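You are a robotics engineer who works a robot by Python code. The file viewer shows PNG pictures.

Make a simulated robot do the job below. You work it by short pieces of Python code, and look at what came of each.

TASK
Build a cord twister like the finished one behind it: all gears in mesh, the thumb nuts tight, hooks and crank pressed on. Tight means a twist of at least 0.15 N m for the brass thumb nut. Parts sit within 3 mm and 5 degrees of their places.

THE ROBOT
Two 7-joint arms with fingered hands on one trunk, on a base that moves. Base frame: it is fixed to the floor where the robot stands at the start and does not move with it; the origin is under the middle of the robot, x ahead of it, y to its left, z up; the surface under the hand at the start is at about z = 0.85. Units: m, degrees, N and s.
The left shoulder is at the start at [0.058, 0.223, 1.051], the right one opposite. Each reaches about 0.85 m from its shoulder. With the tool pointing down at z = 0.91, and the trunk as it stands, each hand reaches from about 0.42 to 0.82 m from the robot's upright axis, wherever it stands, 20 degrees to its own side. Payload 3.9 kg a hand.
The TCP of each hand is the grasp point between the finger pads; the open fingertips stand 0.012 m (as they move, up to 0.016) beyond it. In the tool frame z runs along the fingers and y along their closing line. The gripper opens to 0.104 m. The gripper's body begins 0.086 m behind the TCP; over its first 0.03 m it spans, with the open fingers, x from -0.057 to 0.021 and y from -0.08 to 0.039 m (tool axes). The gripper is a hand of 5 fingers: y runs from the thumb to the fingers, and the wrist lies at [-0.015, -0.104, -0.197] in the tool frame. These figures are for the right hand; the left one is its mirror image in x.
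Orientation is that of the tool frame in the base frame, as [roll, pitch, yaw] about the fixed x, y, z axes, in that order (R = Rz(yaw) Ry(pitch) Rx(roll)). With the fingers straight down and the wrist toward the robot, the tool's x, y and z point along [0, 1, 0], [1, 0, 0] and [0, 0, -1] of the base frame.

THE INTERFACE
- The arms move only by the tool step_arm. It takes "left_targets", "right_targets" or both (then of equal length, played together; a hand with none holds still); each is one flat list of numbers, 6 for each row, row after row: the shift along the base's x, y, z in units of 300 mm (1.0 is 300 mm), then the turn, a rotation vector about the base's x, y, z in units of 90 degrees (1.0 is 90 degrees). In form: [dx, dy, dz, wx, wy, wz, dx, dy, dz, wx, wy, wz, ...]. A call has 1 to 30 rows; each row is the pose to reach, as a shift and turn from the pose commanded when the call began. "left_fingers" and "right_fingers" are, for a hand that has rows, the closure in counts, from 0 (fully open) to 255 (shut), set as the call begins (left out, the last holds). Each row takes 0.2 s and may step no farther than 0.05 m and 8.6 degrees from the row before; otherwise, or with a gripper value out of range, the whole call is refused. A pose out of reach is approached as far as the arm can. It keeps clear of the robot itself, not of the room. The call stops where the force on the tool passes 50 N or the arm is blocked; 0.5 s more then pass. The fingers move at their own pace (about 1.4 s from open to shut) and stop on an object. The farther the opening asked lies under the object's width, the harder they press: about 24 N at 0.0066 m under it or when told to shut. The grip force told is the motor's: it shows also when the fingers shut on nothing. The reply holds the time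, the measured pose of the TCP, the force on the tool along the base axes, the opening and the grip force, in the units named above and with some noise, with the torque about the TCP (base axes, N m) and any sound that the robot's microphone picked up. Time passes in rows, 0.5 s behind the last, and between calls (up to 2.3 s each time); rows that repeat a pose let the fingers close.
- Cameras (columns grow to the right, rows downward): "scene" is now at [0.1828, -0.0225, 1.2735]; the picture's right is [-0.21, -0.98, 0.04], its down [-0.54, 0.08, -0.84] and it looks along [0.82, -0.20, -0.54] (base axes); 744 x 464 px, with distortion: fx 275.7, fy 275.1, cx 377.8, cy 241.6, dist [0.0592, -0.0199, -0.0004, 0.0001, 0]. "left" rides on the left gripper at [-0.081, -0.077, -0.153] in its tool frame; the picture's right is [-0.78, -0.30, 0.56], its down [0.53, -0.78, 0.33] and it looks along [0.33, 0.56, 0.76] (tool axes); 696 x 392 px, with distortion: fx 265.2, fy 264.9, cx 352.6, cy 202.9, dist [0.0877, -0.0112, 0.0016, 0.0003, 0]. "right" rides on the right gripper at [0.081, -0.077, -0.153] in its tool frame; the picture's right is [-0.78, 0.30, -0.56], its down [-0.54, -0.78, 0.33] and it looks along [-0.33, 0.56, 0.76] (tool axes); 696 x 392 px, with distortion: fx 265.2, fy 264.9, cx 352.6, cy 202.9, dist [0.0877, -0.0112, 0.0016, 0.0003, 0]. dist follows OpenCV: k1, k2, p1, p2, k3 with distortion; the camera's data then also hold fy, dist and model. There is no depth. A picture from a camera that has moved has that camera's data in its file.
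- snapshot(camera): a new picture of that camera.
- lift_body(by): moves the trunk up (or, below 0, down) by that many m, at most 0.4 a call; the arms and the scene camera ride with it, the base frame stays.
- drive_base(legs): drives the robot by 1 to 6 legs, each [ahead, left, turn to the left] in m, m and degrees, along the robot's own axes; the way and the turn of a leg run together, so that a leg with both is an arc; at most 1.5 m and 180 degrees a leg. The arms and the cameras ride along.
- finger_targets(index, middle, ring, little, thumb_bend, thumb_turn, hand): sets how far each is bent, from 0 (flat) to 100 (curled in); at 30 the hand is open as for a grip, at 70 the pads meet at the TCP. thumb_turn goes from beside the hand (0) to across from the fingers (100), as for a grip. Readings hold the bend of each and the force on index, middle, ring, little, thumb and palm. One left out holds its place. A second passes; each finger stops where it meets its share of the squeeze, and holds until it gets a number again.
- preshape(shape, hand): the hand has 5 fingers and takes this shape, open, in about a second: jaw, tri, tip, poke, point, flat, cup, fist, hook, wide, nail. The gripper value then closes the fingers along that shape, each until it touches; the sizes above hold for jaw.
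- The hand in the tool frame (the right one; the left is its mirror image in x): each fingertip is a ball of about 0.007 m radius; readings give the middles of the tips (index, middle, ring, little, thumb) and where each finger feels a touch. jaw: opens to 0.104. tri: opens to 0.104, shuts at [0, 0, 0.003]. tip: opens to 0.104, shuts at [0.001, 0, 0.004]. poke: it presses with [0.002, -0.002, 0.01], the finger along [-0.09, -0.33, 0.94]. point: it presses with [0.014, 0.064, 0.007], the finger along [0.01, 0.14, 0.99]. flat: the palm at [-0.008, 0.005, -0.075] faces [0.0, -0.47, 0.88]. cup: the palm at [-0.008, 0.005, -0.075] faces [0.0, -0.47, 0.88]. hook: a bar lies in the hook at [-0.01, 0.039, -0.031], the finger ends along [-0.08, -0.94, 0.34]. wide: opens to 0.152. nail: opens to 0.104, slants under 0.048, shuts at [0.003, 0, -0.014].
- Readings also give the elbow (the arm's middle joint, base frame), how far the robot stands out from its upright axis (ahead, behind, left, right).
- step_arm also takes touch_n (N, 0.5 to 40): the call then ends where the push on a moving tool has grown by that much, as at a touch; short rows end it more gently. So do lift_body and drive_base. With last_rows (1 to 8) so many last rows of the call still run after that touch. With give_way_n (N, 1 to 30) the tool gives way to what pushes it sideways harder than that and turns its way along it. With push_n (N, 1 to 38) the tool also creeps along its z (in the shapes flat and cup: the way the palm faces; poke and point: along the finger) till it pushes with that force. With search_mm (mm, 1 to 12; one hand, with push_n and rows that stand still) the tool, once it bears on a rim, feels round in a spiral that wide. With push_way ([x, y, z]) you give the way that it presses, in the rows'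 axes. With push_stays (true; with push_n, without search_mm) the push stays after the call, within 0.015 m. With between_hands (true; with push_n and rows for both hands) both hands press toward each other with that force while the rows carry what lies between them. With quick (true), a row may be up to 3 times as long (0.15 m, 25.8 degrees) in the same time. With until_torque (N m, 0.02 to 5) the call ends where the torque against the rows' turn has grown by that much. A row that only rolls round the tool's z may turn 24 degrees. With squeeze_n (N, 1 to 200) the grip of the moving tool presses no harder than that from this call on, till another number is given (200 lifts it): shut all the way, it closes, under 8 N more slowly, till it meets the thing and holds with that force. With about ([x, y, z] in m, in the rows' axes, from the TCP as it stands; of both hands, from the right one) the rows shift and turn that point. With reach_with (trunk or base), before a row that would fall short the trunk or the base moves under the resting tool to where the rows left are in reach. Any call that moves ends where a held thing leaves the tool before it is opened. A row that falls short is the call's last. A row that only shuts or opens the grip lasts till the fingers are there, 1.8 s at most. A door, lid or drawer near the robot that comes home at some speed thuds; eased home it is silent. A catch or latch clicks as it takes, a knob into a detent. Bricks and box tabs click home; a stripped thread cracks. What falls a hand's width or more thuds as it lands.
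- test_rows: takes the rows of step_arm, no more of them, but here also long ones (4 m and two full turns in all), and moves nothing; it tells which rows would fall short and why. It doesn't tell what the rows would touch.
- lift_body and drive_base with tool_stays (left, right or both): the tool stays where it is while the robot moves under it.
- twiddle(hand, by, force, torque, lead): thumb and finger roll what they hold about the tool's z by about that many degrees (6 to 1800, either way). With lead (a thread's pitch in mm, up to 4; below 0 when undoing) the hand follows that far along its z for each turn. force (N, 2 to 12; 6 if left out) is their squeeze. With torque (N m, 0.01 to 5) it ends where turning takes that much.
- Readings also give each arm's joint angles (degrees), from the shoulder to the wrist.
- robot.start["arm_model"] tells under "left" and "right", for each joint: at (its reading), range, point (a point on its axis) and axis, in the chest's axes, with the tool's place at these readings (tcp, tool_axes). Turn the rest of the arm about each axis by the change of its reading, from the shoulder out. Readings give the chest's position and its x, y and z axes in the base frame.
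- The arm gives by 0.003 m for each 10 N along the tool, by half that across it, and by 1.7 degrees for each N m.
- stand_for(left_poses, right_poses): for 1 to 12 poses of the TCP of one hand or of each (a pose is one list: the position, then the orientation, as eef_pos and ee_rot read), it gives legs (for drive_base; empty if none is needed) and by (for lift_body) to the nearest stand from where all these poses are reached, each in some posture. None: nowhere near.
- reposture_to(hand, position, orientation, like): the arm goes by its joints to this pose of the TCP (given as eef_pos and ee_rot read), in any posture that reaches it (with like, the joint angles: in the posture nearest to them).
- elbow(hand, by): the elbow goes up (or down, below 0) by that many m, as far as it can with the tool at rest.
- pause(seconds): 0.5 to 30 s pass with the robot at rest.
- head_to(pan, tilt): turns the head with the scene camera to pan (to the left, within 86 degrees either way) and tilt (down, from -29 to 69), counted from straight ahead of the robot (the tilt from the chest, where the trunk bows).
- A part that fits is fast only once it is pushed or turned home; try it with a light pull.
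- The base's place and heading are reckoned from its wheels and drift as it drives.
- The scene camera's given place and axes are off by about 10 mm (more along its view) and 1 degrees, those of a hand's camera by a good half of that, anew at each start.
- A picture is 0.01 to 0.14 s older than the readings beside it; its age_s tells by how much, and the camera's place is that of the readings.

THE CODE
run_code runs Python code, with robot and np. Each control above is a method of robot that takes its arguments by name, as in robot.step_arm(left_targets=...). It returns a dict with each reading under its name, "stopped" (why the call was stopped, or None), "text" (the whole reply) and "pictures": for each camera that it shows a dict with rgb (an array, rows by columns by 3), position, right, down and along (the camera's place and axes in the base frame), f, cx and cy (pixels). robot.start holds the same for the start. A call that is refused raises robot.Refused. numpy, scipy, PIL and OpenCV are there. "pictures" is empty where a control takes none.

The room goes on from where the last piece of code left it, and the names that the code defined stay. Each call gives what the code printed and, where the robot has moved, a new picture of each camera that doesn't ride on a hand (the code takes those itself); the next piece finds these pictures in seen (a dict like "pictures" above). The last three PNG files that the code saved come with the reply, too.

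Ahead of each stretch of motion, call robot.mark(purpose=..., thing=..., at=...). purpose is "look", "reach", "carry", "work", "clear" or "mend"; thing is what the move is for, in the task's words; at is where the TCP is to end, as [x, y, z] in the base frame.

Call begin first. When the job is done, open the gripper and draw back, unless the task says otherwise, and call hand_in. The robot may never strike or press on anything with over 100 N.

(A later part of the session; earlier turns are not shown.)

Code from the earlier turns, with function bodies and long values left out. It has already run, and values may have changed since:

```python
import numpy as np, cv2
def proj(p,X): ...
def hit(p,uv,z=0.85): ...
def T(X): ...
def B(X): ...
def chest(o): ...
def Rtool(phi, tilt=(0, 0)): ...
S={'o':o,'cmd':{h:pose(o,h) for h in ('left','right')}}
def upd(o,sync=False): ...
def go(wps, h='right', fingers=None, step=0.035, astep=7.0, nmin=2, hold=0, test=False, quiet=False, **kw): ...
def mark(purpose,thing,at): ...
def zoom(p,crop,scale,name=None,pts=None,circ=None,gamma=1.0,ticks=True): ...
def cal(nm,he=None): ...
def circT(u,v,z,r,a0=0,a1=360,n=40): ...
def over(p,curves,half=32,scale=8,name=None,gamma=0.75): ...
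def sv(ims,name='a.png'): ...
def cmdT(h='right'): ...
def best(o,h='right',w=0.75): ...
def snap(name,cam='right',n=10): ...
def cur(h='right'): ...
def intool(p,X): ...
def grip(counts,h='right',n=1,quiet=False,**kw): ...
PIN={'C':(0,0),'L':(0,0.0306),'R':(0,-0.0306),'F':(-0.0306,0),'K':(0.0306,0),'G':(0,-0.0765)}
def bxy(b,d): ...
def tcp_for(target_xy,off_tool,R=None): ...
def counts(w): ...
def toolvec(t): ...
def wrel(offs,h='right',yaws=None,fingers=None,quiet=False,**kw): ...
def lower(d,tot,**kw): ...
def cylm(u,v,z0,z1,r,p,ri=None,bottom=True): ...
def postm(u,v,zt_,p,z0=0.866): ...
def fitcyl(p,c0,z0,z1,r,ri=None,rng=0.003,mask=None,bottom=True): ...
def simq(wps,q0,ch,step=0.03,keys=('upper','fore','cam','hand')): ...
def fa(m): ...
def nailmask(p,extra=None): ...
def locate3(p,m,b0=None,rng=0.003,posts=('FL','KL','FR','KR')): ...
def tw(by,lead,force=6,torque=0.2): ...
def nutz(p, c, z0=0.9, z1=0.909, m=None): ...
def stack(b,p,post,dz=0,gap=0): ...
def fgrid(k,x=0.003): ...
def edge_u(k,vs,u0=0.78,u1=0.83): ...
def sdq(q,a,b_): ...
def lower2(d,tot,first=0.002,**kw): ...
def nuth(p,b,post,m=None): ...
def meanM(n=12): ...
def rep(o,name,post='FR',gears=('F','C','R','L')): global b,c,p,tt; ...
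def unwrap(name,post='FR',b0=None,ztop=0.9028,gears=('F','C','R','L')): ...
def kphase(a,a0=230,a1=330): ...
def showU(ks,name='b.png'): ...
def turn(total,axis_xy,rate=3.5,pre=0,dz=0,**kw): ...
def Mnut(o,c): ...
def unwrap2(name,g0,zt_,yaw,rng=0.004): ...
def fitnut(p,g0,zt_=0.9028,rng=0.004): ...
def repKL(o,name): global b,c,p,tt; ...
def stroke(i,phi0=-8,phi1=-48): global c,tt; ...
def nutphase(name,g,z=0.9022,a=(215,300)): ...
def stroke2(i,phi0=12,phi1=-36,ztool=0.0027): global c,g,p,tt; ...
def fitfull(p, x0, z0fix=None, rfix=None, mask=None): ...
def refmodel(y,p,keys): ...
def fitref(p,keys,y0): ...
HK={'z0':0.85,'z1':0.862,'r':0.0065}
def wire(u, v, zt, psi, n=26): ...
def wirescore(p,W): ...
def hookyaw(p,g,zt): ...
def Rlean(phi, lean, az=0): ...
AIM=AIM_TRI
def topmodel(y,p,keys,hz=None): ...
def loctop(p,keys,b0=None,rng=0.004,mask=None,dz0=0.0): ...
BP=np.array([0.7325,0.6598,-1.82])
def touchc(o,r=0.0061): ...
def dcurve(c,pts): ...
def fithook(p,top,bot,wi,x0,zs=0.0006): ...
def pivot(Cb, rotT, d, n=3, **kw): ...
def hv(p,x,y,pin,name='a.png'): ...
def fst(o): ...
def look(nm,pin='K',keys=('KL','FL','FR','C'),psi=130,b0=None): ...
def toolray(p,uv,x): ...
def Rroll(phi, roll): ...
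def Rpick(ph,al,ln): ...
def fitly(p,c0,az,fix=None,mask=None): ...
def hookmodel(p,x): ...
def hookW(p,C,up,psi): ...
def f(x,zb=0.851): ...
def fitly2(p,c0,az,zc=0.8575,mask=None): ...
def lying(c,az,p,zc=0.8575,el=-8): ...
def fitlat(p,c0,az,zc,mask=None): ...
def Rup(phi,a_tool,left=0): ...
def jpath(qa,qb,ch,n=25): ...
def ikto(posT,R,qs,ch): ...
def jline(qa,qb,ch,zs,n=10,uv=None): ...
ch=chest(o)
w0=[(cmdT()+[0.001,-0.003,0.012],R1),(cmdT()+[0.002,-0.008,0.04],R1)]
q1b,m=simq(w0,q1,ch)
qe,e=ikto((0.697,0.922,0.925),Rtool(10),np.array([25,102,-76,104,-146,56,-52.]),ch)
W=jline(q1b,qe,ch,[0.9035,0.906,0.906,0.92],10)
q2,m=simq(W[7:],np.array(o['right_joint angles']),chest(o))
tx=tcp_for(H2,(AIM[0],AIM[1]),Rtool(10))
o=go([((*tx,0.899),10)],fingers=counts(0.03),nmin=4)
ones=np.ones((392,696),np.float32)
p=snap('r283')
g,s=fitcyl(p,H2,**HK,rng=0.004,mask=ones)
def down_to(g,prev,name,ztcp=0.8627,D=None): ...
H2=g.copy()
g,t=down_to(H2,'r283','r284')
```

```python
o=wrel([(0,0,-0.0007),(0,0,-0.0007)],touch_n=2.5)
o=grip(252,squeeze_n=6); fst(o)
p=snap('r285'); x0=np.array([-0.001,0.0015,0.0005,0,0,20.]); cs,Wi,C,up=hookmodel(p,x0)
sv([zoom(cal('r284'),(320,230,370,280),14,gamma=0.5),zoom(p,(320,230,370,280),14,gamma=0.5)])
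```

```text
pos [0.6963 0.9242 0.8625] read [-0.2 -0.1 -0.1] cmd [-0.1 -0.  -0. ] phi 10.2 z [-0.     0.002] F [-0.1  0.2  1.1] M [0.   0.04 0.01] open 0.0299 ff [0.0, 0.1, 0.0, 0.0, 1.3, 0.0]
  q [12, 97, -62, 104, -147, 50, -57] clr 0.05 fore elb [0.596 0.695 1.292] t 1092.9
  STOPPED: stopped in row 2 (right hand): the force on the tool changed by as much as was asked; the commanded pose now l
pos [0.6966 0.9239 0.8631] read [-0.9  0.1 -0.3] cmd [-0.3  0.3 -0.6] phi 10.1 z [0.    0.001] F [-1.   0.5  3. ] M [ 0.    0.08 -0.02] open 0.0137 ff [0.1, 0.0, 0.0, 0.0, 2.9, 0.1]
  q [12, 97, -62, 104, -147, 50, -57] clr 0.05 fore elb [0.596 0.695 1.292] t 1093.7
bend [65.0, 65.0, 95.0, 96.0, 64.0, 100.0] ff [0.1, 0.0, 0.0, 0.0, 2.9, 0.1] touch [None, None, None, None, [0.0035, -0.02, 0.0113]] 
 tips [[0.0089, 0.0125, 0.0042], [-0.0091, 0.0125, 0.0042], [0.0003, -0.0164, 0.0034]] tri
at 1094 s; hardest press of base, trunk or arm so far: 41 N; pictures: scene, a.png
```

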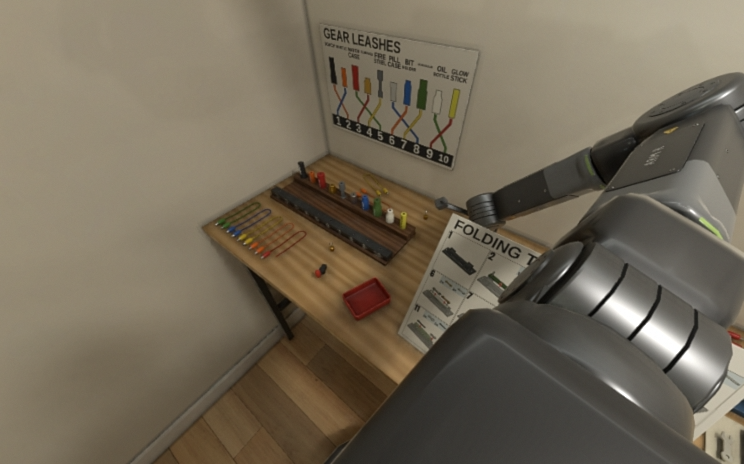

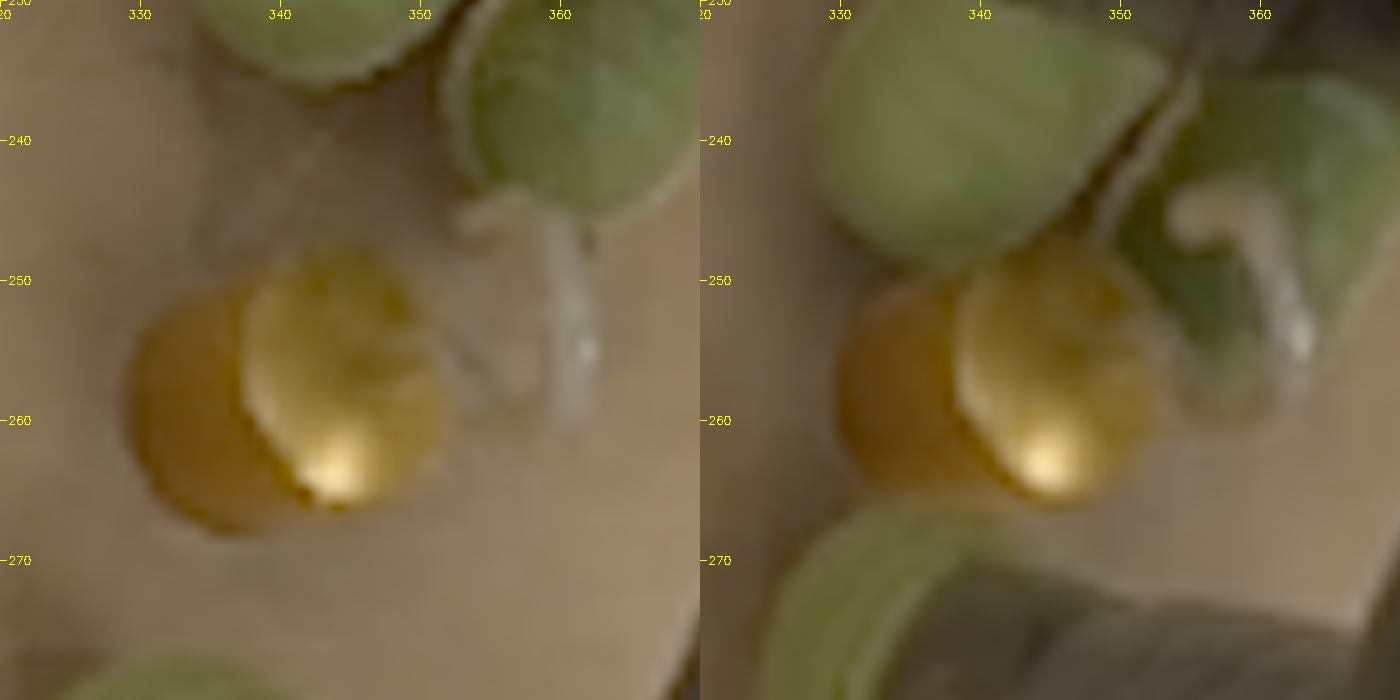

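```python
o=wrel([(0,0,0.0011)]*3,fingers=252,squeeze_n=6); fst(o)
p=snap('r286')
sv([zoom(cal('r285'),(320,230,370,280),14,gamma=0.5),zoom(p,(320,230,370,280),14,gamma=0.5)])
```

```text
pos [0.6964 0.9241 0.8634] read [ 0.6  1.1 -0.4] cmd [-0.1  0.   0.2] phi 10.1 z [0.001 0.001] F [ 0.4 -0.7 -1. ] M [0.   0.03 0.05] open 0.0034 ff [4.1, 4.3, 0.0, 0.0, 6.2, 0.0]
  q [12, 97, -62, 104, -147, 50, -57] clr 0.05 fore elb [0.596 0.695 1.293] t 1095.1
bend [70.0, 69.0, 100.0, 100.0, 67.0, 100.0] ff [4.1, 4.3, 0.0, 0.0, 6.2, 0.0] touch [[0.0044, 0.0042, 0.0024], [-0.005, 0.0039, 0.0027], None, None, [-0.0001, -0.0066, 0.0024]] 
 tips [[0.009, 0.0071, 0.0041], [-0.008, 0.0086, 0.0036], [0.0002, -0.0125, 0.0028]] tri
at 1095 s; hardest press of base, trunk or arm so far: 41 N; pictures: scene, a.png
```

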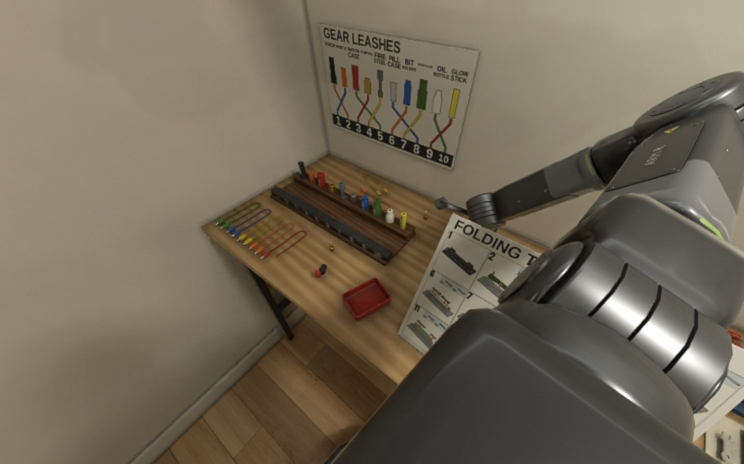

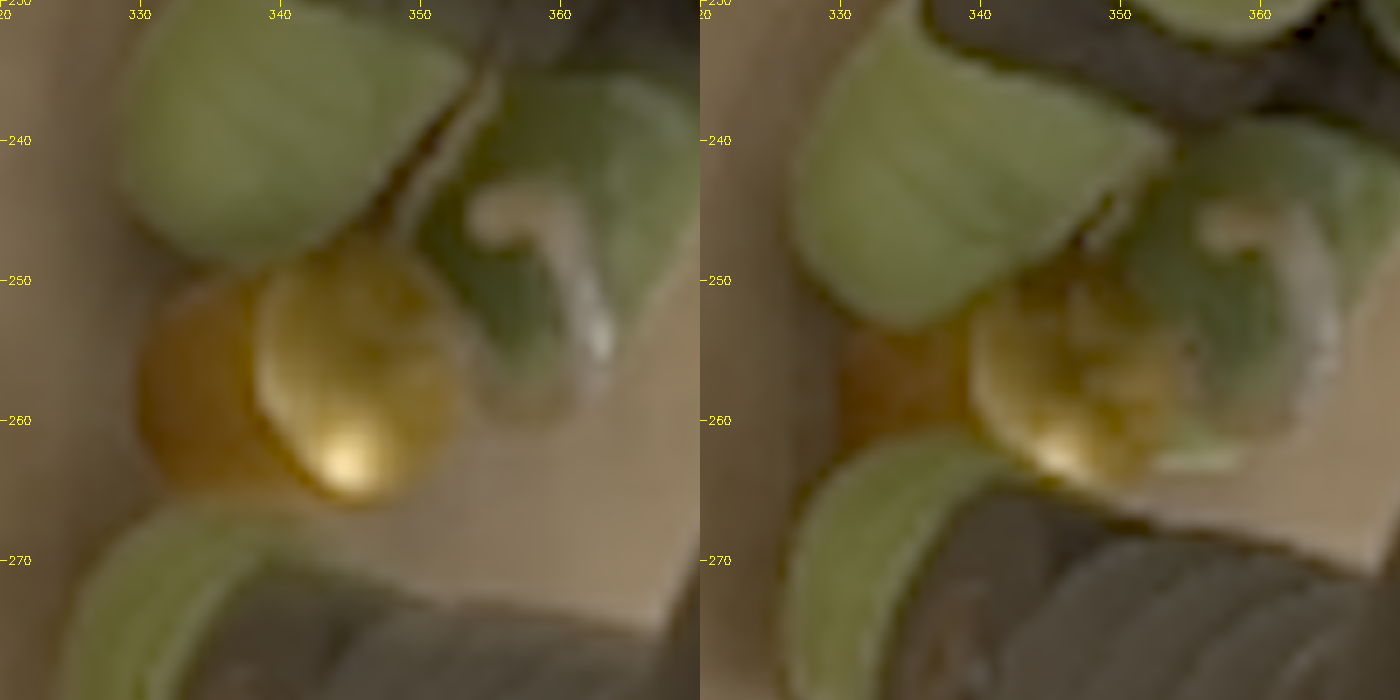

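```python
K=bxy(BP,PIN['K']); mark('carry','hook',(*K,0.906))
c=cmdT(); wps=[(c+[0,0,0.008],10),(c+[0.002,-0.01,0.04],8),((0.73,0.78,0.935),-15),((K[0]-0.002,K[1]+0.002,0.928),-32)]
q2,m=simq(wps,np.array(S['o']['right_joint angles']),chest(S['o'])); print(q2.round(0),fa(m))
o=go(wps,step=0.03); fst(o)
p,y=look('r287','K',('KL','FL','FR','C'),psi=-10)
```

```text
[  15.  120.  -93.  104. -130.   32.  -33.] 0.049f e0.000 j5:19 q6:32 dq4 up116 fo49 ha57 ca101 fi135 wa53
pos [0.7607 0.6614 0.9267] read [0.5 0.9 0. ] cmd [ 0.2 -0.5  1.3] phi -31.9 z [0.003 0.003] F [ 0.4 -0.5 -0.5] M [ 0.01  0.01 -0.03] open 0.0026 ff [3.4, 3.9, 0.1, 0.0, 5.4, 0.0]
  q [14, 119, -93, 104, -131, 32, -32] clr 0.054 wall elb [0.561 0.658 1.405] t 1098.0
bend [70.0, 70.0, 100.0, 100.0, 68.0, 100.0] ff [3.4, 3.9, 0.1, 0.0, 5.4, 0.0] touch [[0.005, 0.0044, 0.0028], [-0.005, 0.0041, 0.0031], None, None, [0.0003, -0.0063, 0.0018]] 
 tips [[0.009, 0.0071, 0.0041], [-0.0079, 0.0074, 0.004], [0.0002, -0.0125, 0.0028]] tri
[ 0.7354  0.6604 -1.8294 -0.    ] 0.41 [0.7658 0.6594] in tool [0.0009 0.0053 0.0242]
at 1098 s; hardest press of base, trunk or arm so far: 41 N; pictures: scene, a.png, b.png
```

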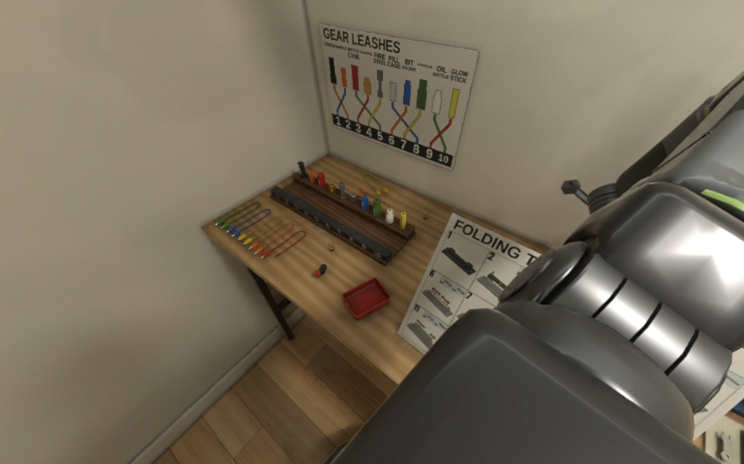

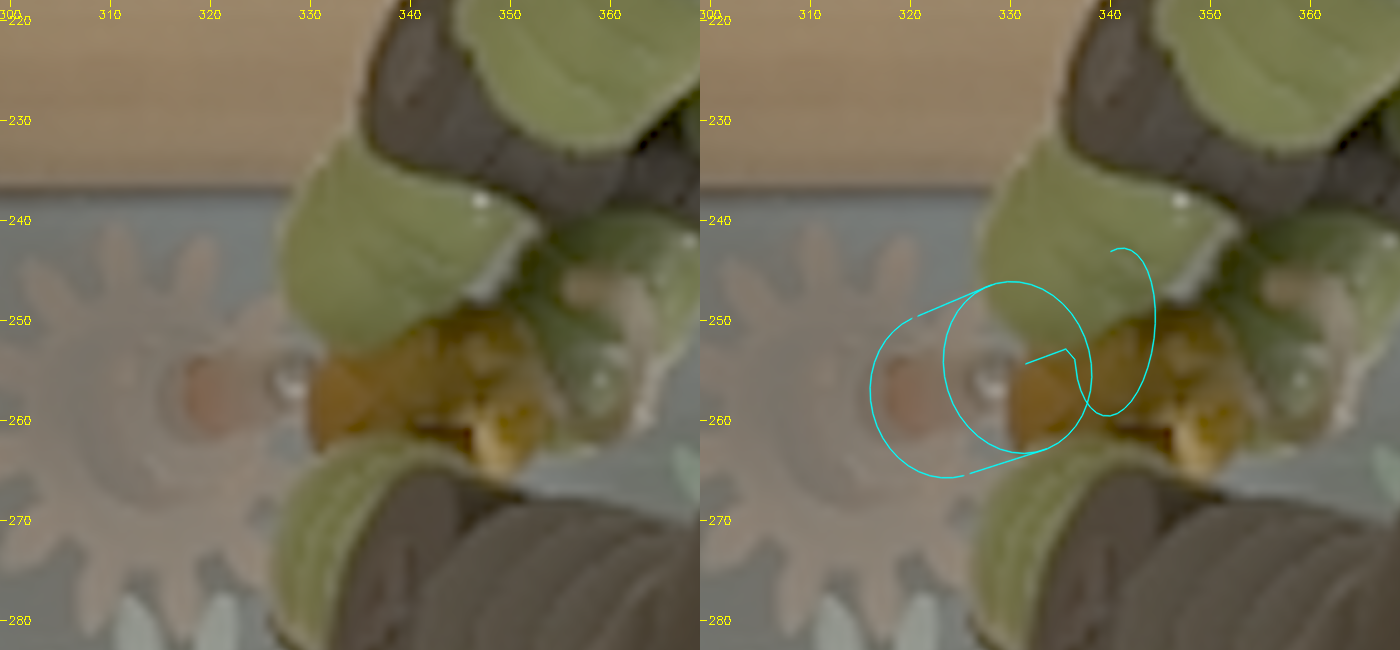

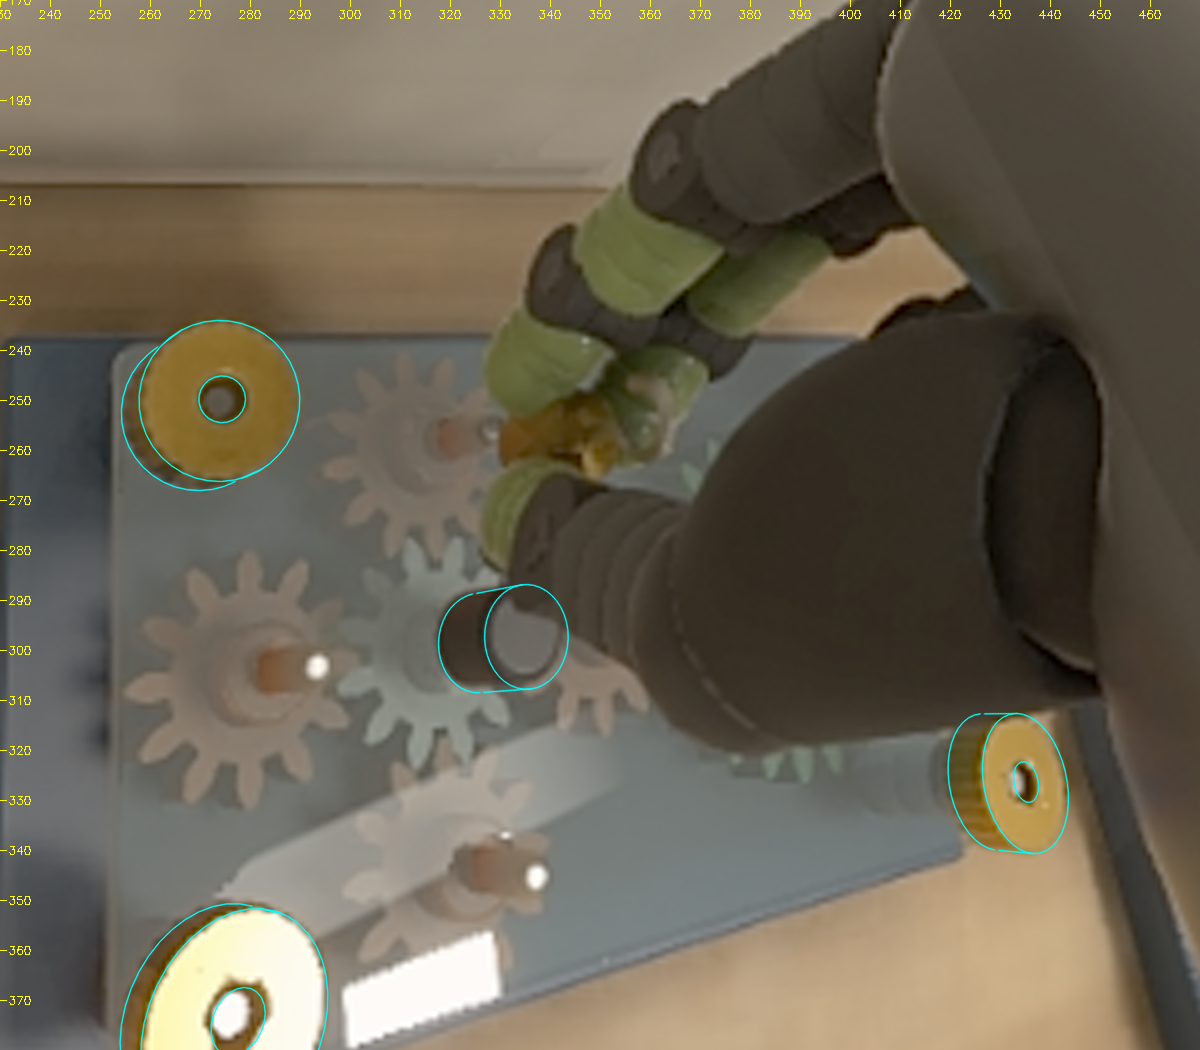

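```python
p4=cal('r284'); p6=cal('r286'); p7=cal('r287')
xa,e=fithook(p4,np.array([[337.4,255.5],[339.5,262],[344.5,266],[340,249],[352,259]]),np.array([[328.8,259],[331,265.5],[337,268.3],[331,252.5]]),np.array([[353.8,245.6],[357.5,244.8],[360.5,248],[361.5,254.5],[360,259.5]]),[-0.001,0.001,0.0012,0,0,25]); print(xa.round(4),e)
xb,e=fithook(p6,np.array([[339.4,256],[341,261.5],[345.5,264.6],[340.2,251.5]]),np.array([[329.9,255.5],[330,260]]),np.array([[356.8,246.4],[362.1,245.6],[364,251],[364.3,256],[361.4,260.4]]),[-0.001,0.001,0.0013,0,0,25]); print(xb.round(4),e)
for k,uv in {'K':(328.4,255.7),'L':(293.5,303.2),'F':(337.3,345.2)}.items():
    h_=T(hit(p7,np.array([uv]),0.9025)[0]); print(k,h_.round(4),((h_[:2]-bxy(y,PIN[k]))*1e3).round(1),intool(p7,h_).round(4))
ims=[]
for pp,xx in ((p4,xa),(p6,xb),(p7,xb)):
    cs,Wi,C,up=hookmodel(pp,xx); ims.append(zoom(pp,(322,235,370,275),10,gamma=0.5,circ=[proj(pp,B(c)) for c in cs+[Wi]]))
sv(ims); sv([zoom(pp,(322,235,370,275),10,gamma=0.5) for pp in (p4,p6,p7)],'b.png')
```

```text
[-0.0011  0.0008  0.0015 -0.0783 -1.3133 43.0903] 0.8613870861666261
[-0.0022  0.002   0.0016 -3.9502 -3.3802 37.2882] 1.3190233695973055
K [0.7655 0.6599 0.9025] [-0.3  0.5] [0.0012 0.0048 0.0242]
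L [0.7368 0.6909 0.9025] [0.4 0.1] [ 0.0123 -0.036   0.0242]
F [0.705  0.6619 0.9025] [0.  0.5] [-0.0291 -0.0475  0.024 ]
at 1098 s; hardest press of base, trunk or arm so far: 41 N; pictures: a.png, b.png
```

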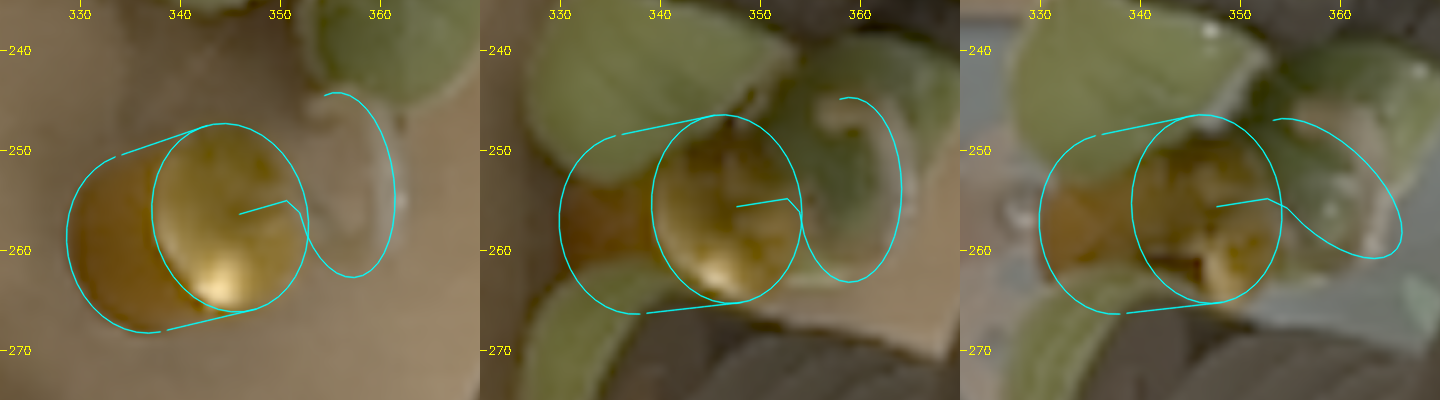

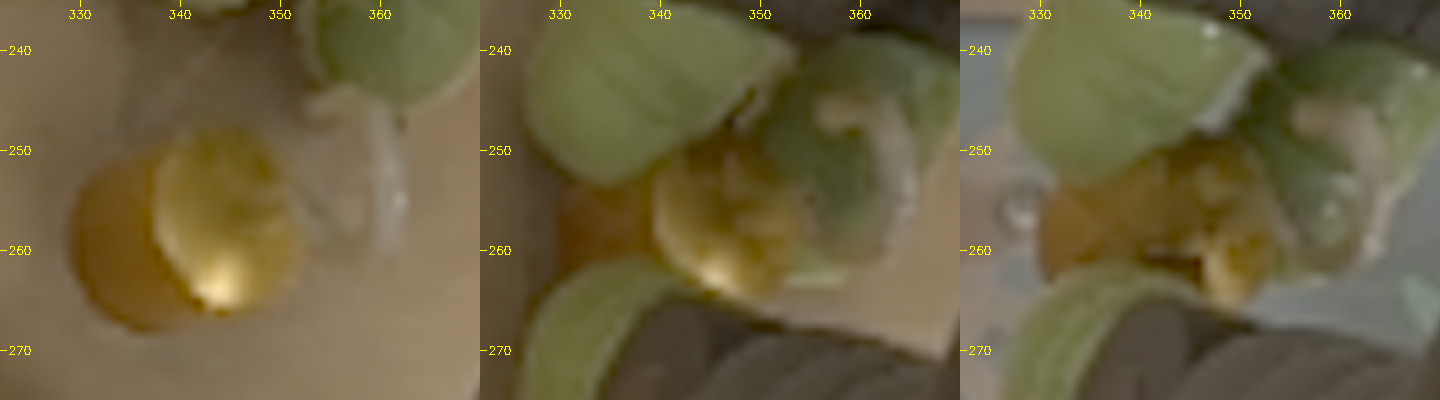

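```python
BP=y[:3].copy()
def aim_over(p,c,bt,tilt,phi,gap,ztop=0.9025,**kw):
    # bt: hub bottom centre in the (camera) tool frame, tilt: hook's lean in the tool (deg x,y)
    a=np.array([np.tan(np.radians(tilt[0])),np.tan(np.radians(tilt[1])),-1]); a/=np.linalg.norm(a)
    R=Rup(phi,a,0) if np.hypot(*tilt)>0.05 else Rtool(phi); Pm,Rm=p['pose']
    tcp=np.array([c[0],c[1],ztop+gap])-T(R@np.array(bt)); off=0.5*(cmdT()-T(Pm))
    return go([(tcp+off,R)],step=0.006,nmin=3,**kw)
bt=np.array([-0.0015,0.0018,0.0133]); c=bxy(y,PIN['K'])+[-0.0001,0.0003]
o=aim_over(p7,c,bt,(-2.5,-1.5),-32,0.003,touch_n=2)
def chk(nm,pin,keys,bt,b0=None,corr=(0,0)):
    p=snap(nm); y,s,c2=loctop(p,list(keys),b0,rng=0.003); c=bxy(y,PIN[pin])+corr; P,R=p['pose']; hb=T(P+R@bt); d=np.r_[c-hb[:2],0.9025+y[3]-hb[2]]
    print(y.round(4),round(s,2),'shaft - hub bottom (mm)',(d*1e3).round(2))
    sv([zoom(p,(318,230,378,278),12,gamma=0.5),zoom(p,(318,230,378,278),12,gamma=0.5,circ=[proj(p,B(k)) for k in [circT(*hb,0.0065,n=40)]+postm(*c,0.902+y[3],p,0.891+y[3])])]); zoom(p,(230,170,470,380),4,'b.png',gamma=0.6,circ=[proj(p,B(k)) for k in c2]); return p,y,d
p,y,d=chk('r288','K',('KL','FL','FR','C'),bt,corr=np.array([-0.0001,0.0003]))
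```

```text
pos [0.7655 0.6617 0.9182] read [-0.   0.6 -0.1] cmd [0.1 0.3 1.2] phi -31.8 z [-0.044 -0.026] F [ 0.3 -0.2 -0.2] M [0.01 0.05 0.  ] open 0.003 ff [3.2, 4.5, 0.0, 0.1, 6.0, 0.1]
  q [10, 118, -90, 101, -123, 30, -40] clr 0.042 wall elb [0.567 0.67  1.398] t 1099.1
[ 0.7357  0.66   -1.5612 -0.0014] 0.37 shaft - hub bottom (mm) [ 0.34  0.32 -3.86]
at 1099 s; hardest press of base, trunk or arm so far: 41 N; pictures: scene, a.png, b.png
```

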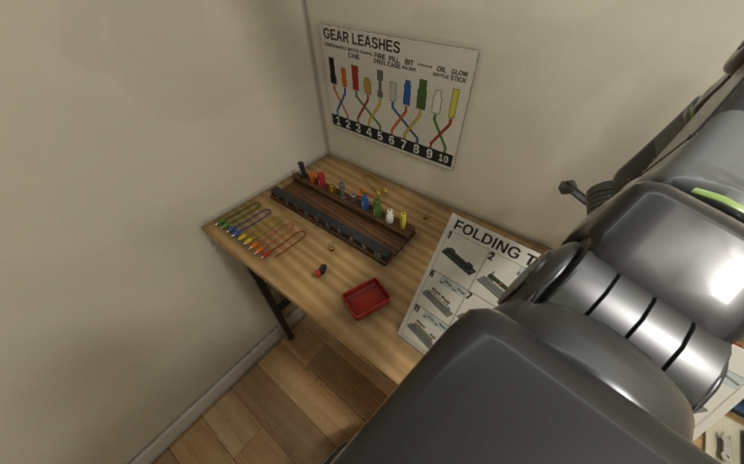

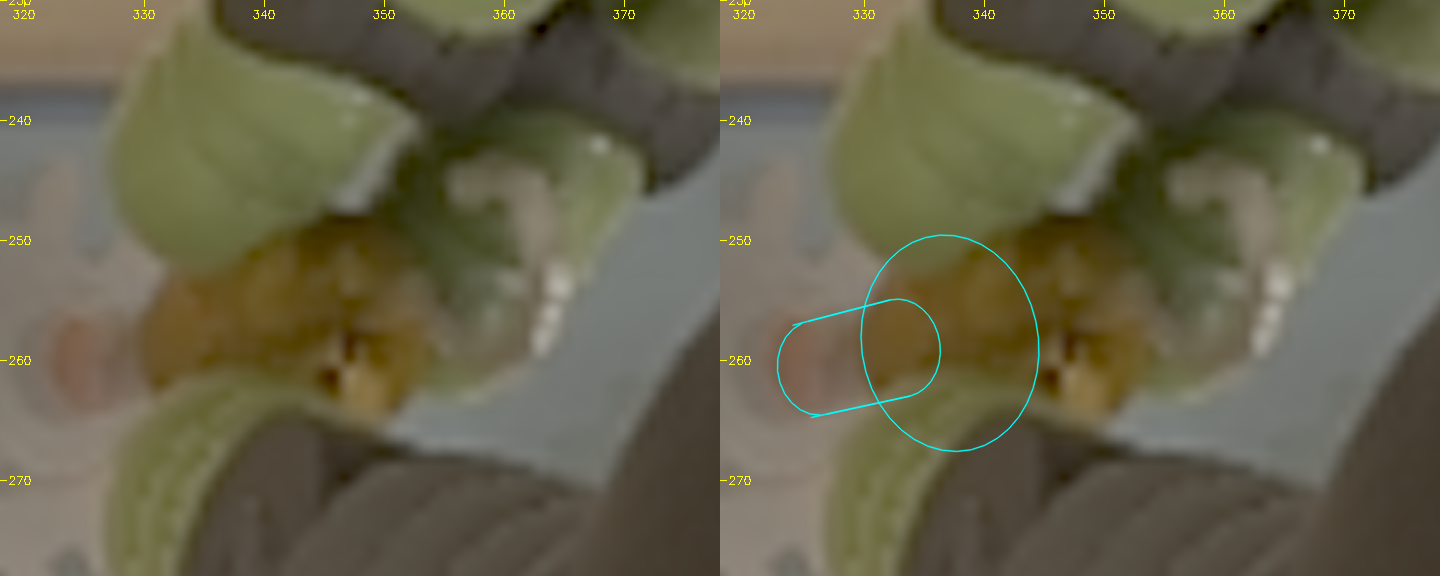

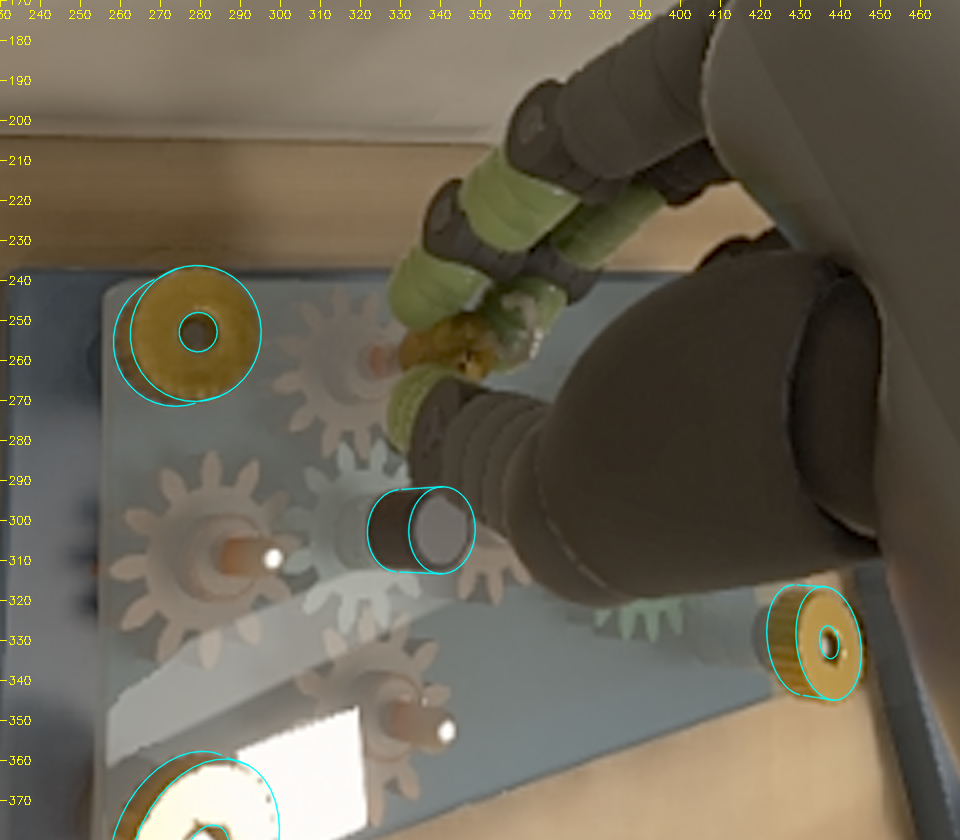

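```python
mark('work','hook',(*cur()[:2],0.906))
o=lower((0.0005,0.0004),0.0125,touch_n=2.0); fst(o)
p,y,d=chk('r289','K',('KL','FL','FR','C'),bt,corr=np.array([-0.0001,0.0003]))
```

```text
pos [0.7667 0.6614 0.906 ] read [0.1 0.7 0.5] cmd [-0.6  1.   0.9] phi -31.8 z [-0.044 -0.027] F [-0.1 -0.1 -0.2] M [-0.01  0.01  0.  ] open 0.0036 ff [3.0, 4.5, 0.0, 0.1, 6.0, 0.0]
  q [11, 116, -91, 99, -124, 31, -38] clr 0.041 wall elb [0.571 0.669 1.387] t 1101.3
bend [69.0, 70.0, 100.0, 100.0, 67.0, 100.0] ff [3.0, 4.5, 0.0, 0.1, 6.0, 0.0] touch [[0.0052, 0.004, 0.0032], [-0.0057, 0.0041, 0.0033], None, None, [-0.0001, -0.0064, 0.0015]] 
 tips [[0.009, 0.0071, 0.0041], [-0.0096, 0.0074, 0.0042], [0.0002, -0.0125, 0.0028]] tri
[ 0.7353  0.6595 -1.573  -0.0018] 0.31 shaft - hub bottom (mm) [-1.22  0.15  7.93]
at 1101 s; hardest press of base, trunk or arm so far: 41 N; pictures: scene, a.png, b.png
```

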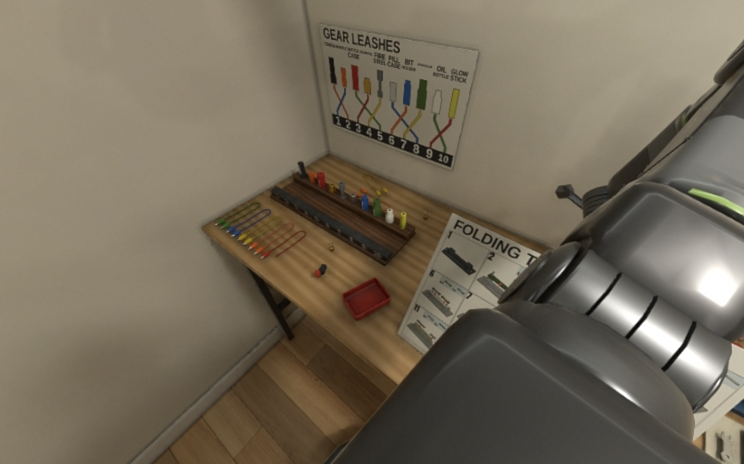

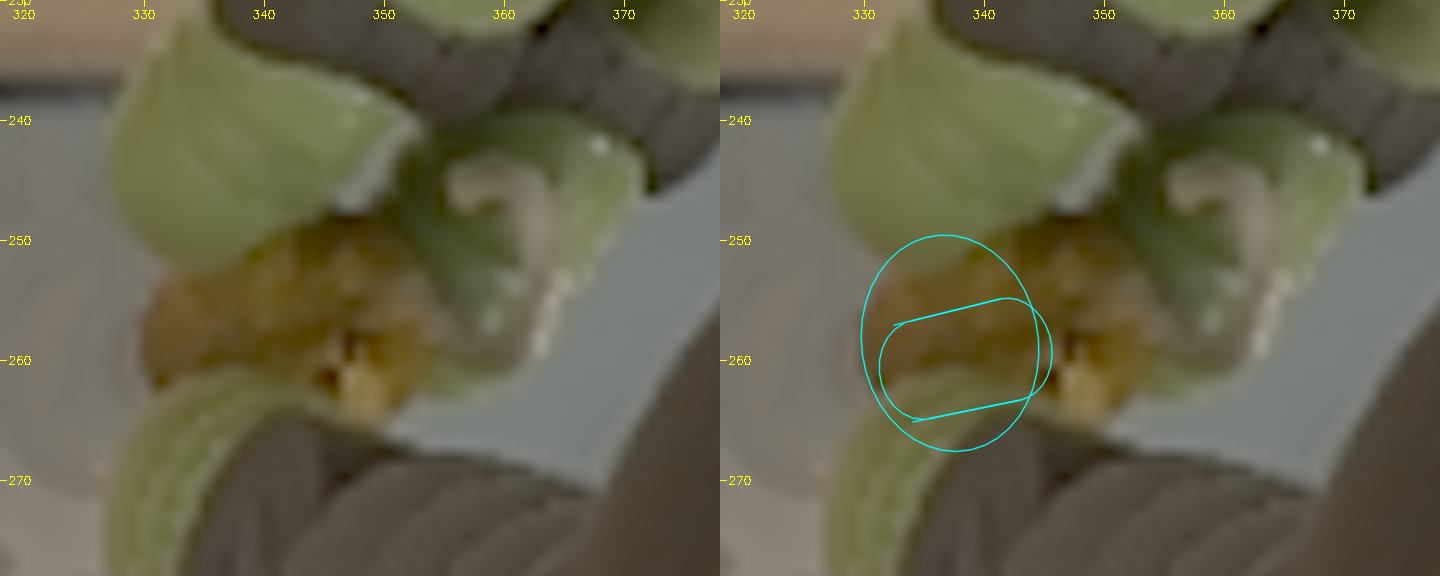

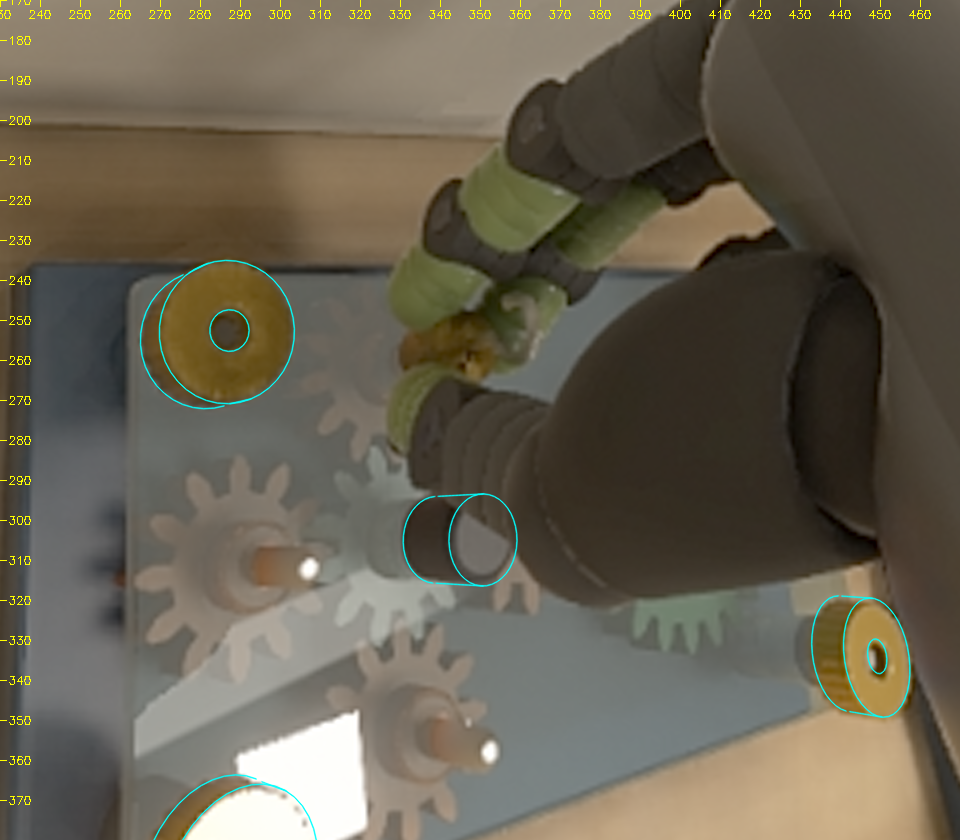

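```python
o=wrel([(0,-0.0003,-z) for z in (0.0005,0.001,0.0018,0.0026,0.0034,0.0042,0.005)],fingers=252,squeeze_n=9.5,touch_n=9); fst(o)
p,y,d=chk('r290','K',('KL','FL','FR','C'),bt,corr=np.array([-0.0001,0.0003]))
```

```text
pos [0.7628 0.6614 0.9039] read [1.3 1.8 0.9] cmd [0.4 0.6 0.3] phi -31.8 z [-0.045 -0.025] F [-4.5  1.8  3.4] M [ 0.06 -0.01  0.02] open 0.0006 ff [13.3, 16.4, 0.0, 0.1, 5.2, 0.0]
  q [11, 115, -91, 99, -124, 31, -38] clr 0.045 wall elb [0.569 0.669 1.385] t 1103.6
  STOPPED: stopped in row 7 (right hand): the force on the tool changed by as much as was asked; the commanded pose now l
  SOUND snap
bend [71.0, 72.0, 100.0, 100.0, 72.0, 100.0] ff [13.3, 16.4, 0.0, 0.1, 5.2, 0.0] touch [[0.0055, 0.0066, 0.0102], [-0.0067, 0.0064, 0.005], None, None, [0.0005, -0.0009, -0.0002]] 
 tips [[0.0089, 0.0048, 0.0026], [-0.0104, 0.0011, 0.0018], [0.0013, -0.0041, 0.001]] tri
[ 0.7343  0.6593 -1.6086 -0.0003] 0.34 shaft - hub bottom (mm) [ 1.6  -0.1  11.58]
at 1104 s; hardest press of base, trunk or arm so far: 41 N; pictures: scene, a.png, b.png
```

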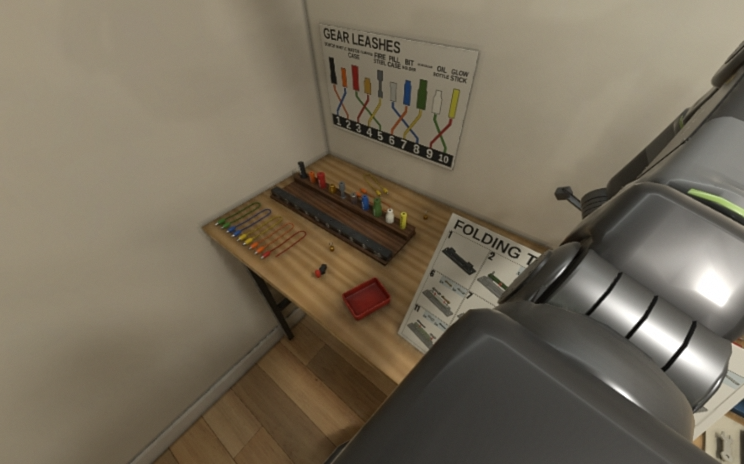

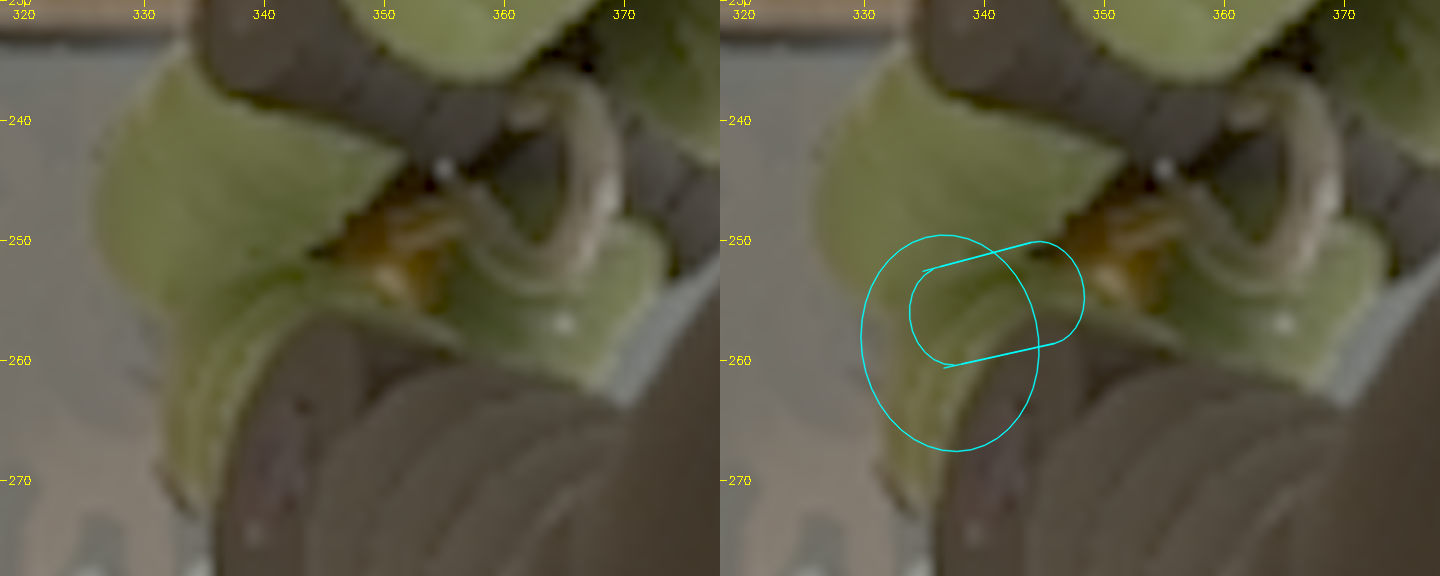

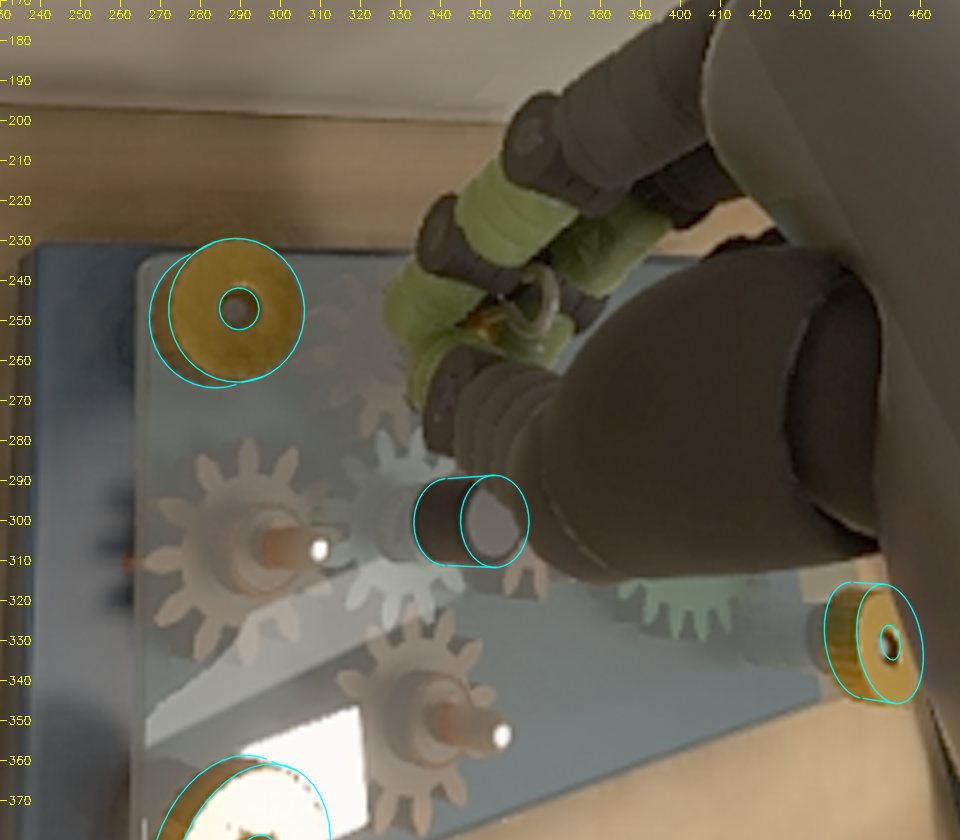

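```python
o=wrel([(0.001,0,0),(0.002,0,0.0003),(0.002,0,0.0003),(0.002,0,0.0003)],fingers=220,squeeze_n=12); fst(o)
p,y=look('r291','K',('KL','FL','FR','C'),psi=-5)
```

```text
pos [0.7683 0.6608 0.9031] read [ 0.8  1.7 -0.4] cmd [-3.   1.2  1.4] phi -31.9 z [-0.043 -0.027] F [-0.4 -0.9  1.8] M [-0.03  0.   -0.02] open 0.0154 ff [0.0, 0.0, 0.0, 0.0, 0.0, 0.0]
  q [11, 115, -91, 99, -124, 31, -38] clr 0.04 wall elb [0.572 0.669 1.384] t 1105.7
bend [64.0, 64.0, 95.0, 96.0, 64.0, 100.0] ff [0.0, 0.0, 0.0, 0.0, 0.0, 0.0] touch None 
 tips [[0.009, 0.0144, 0.0041], [-0.0093, 0.0141, 0.0041], [-0.0005, -0.0149, 0.0028]] tri
[ 0.7363  0.6588 -1.7678 -0.0008] 0.29 [0.7667 0.6579] in tool [-0.0032  0.0003  0.0016]
at 1106 s; hardest press of base, trunk or arm so far: 41 N; pictures: scene, a.png, b.png
```

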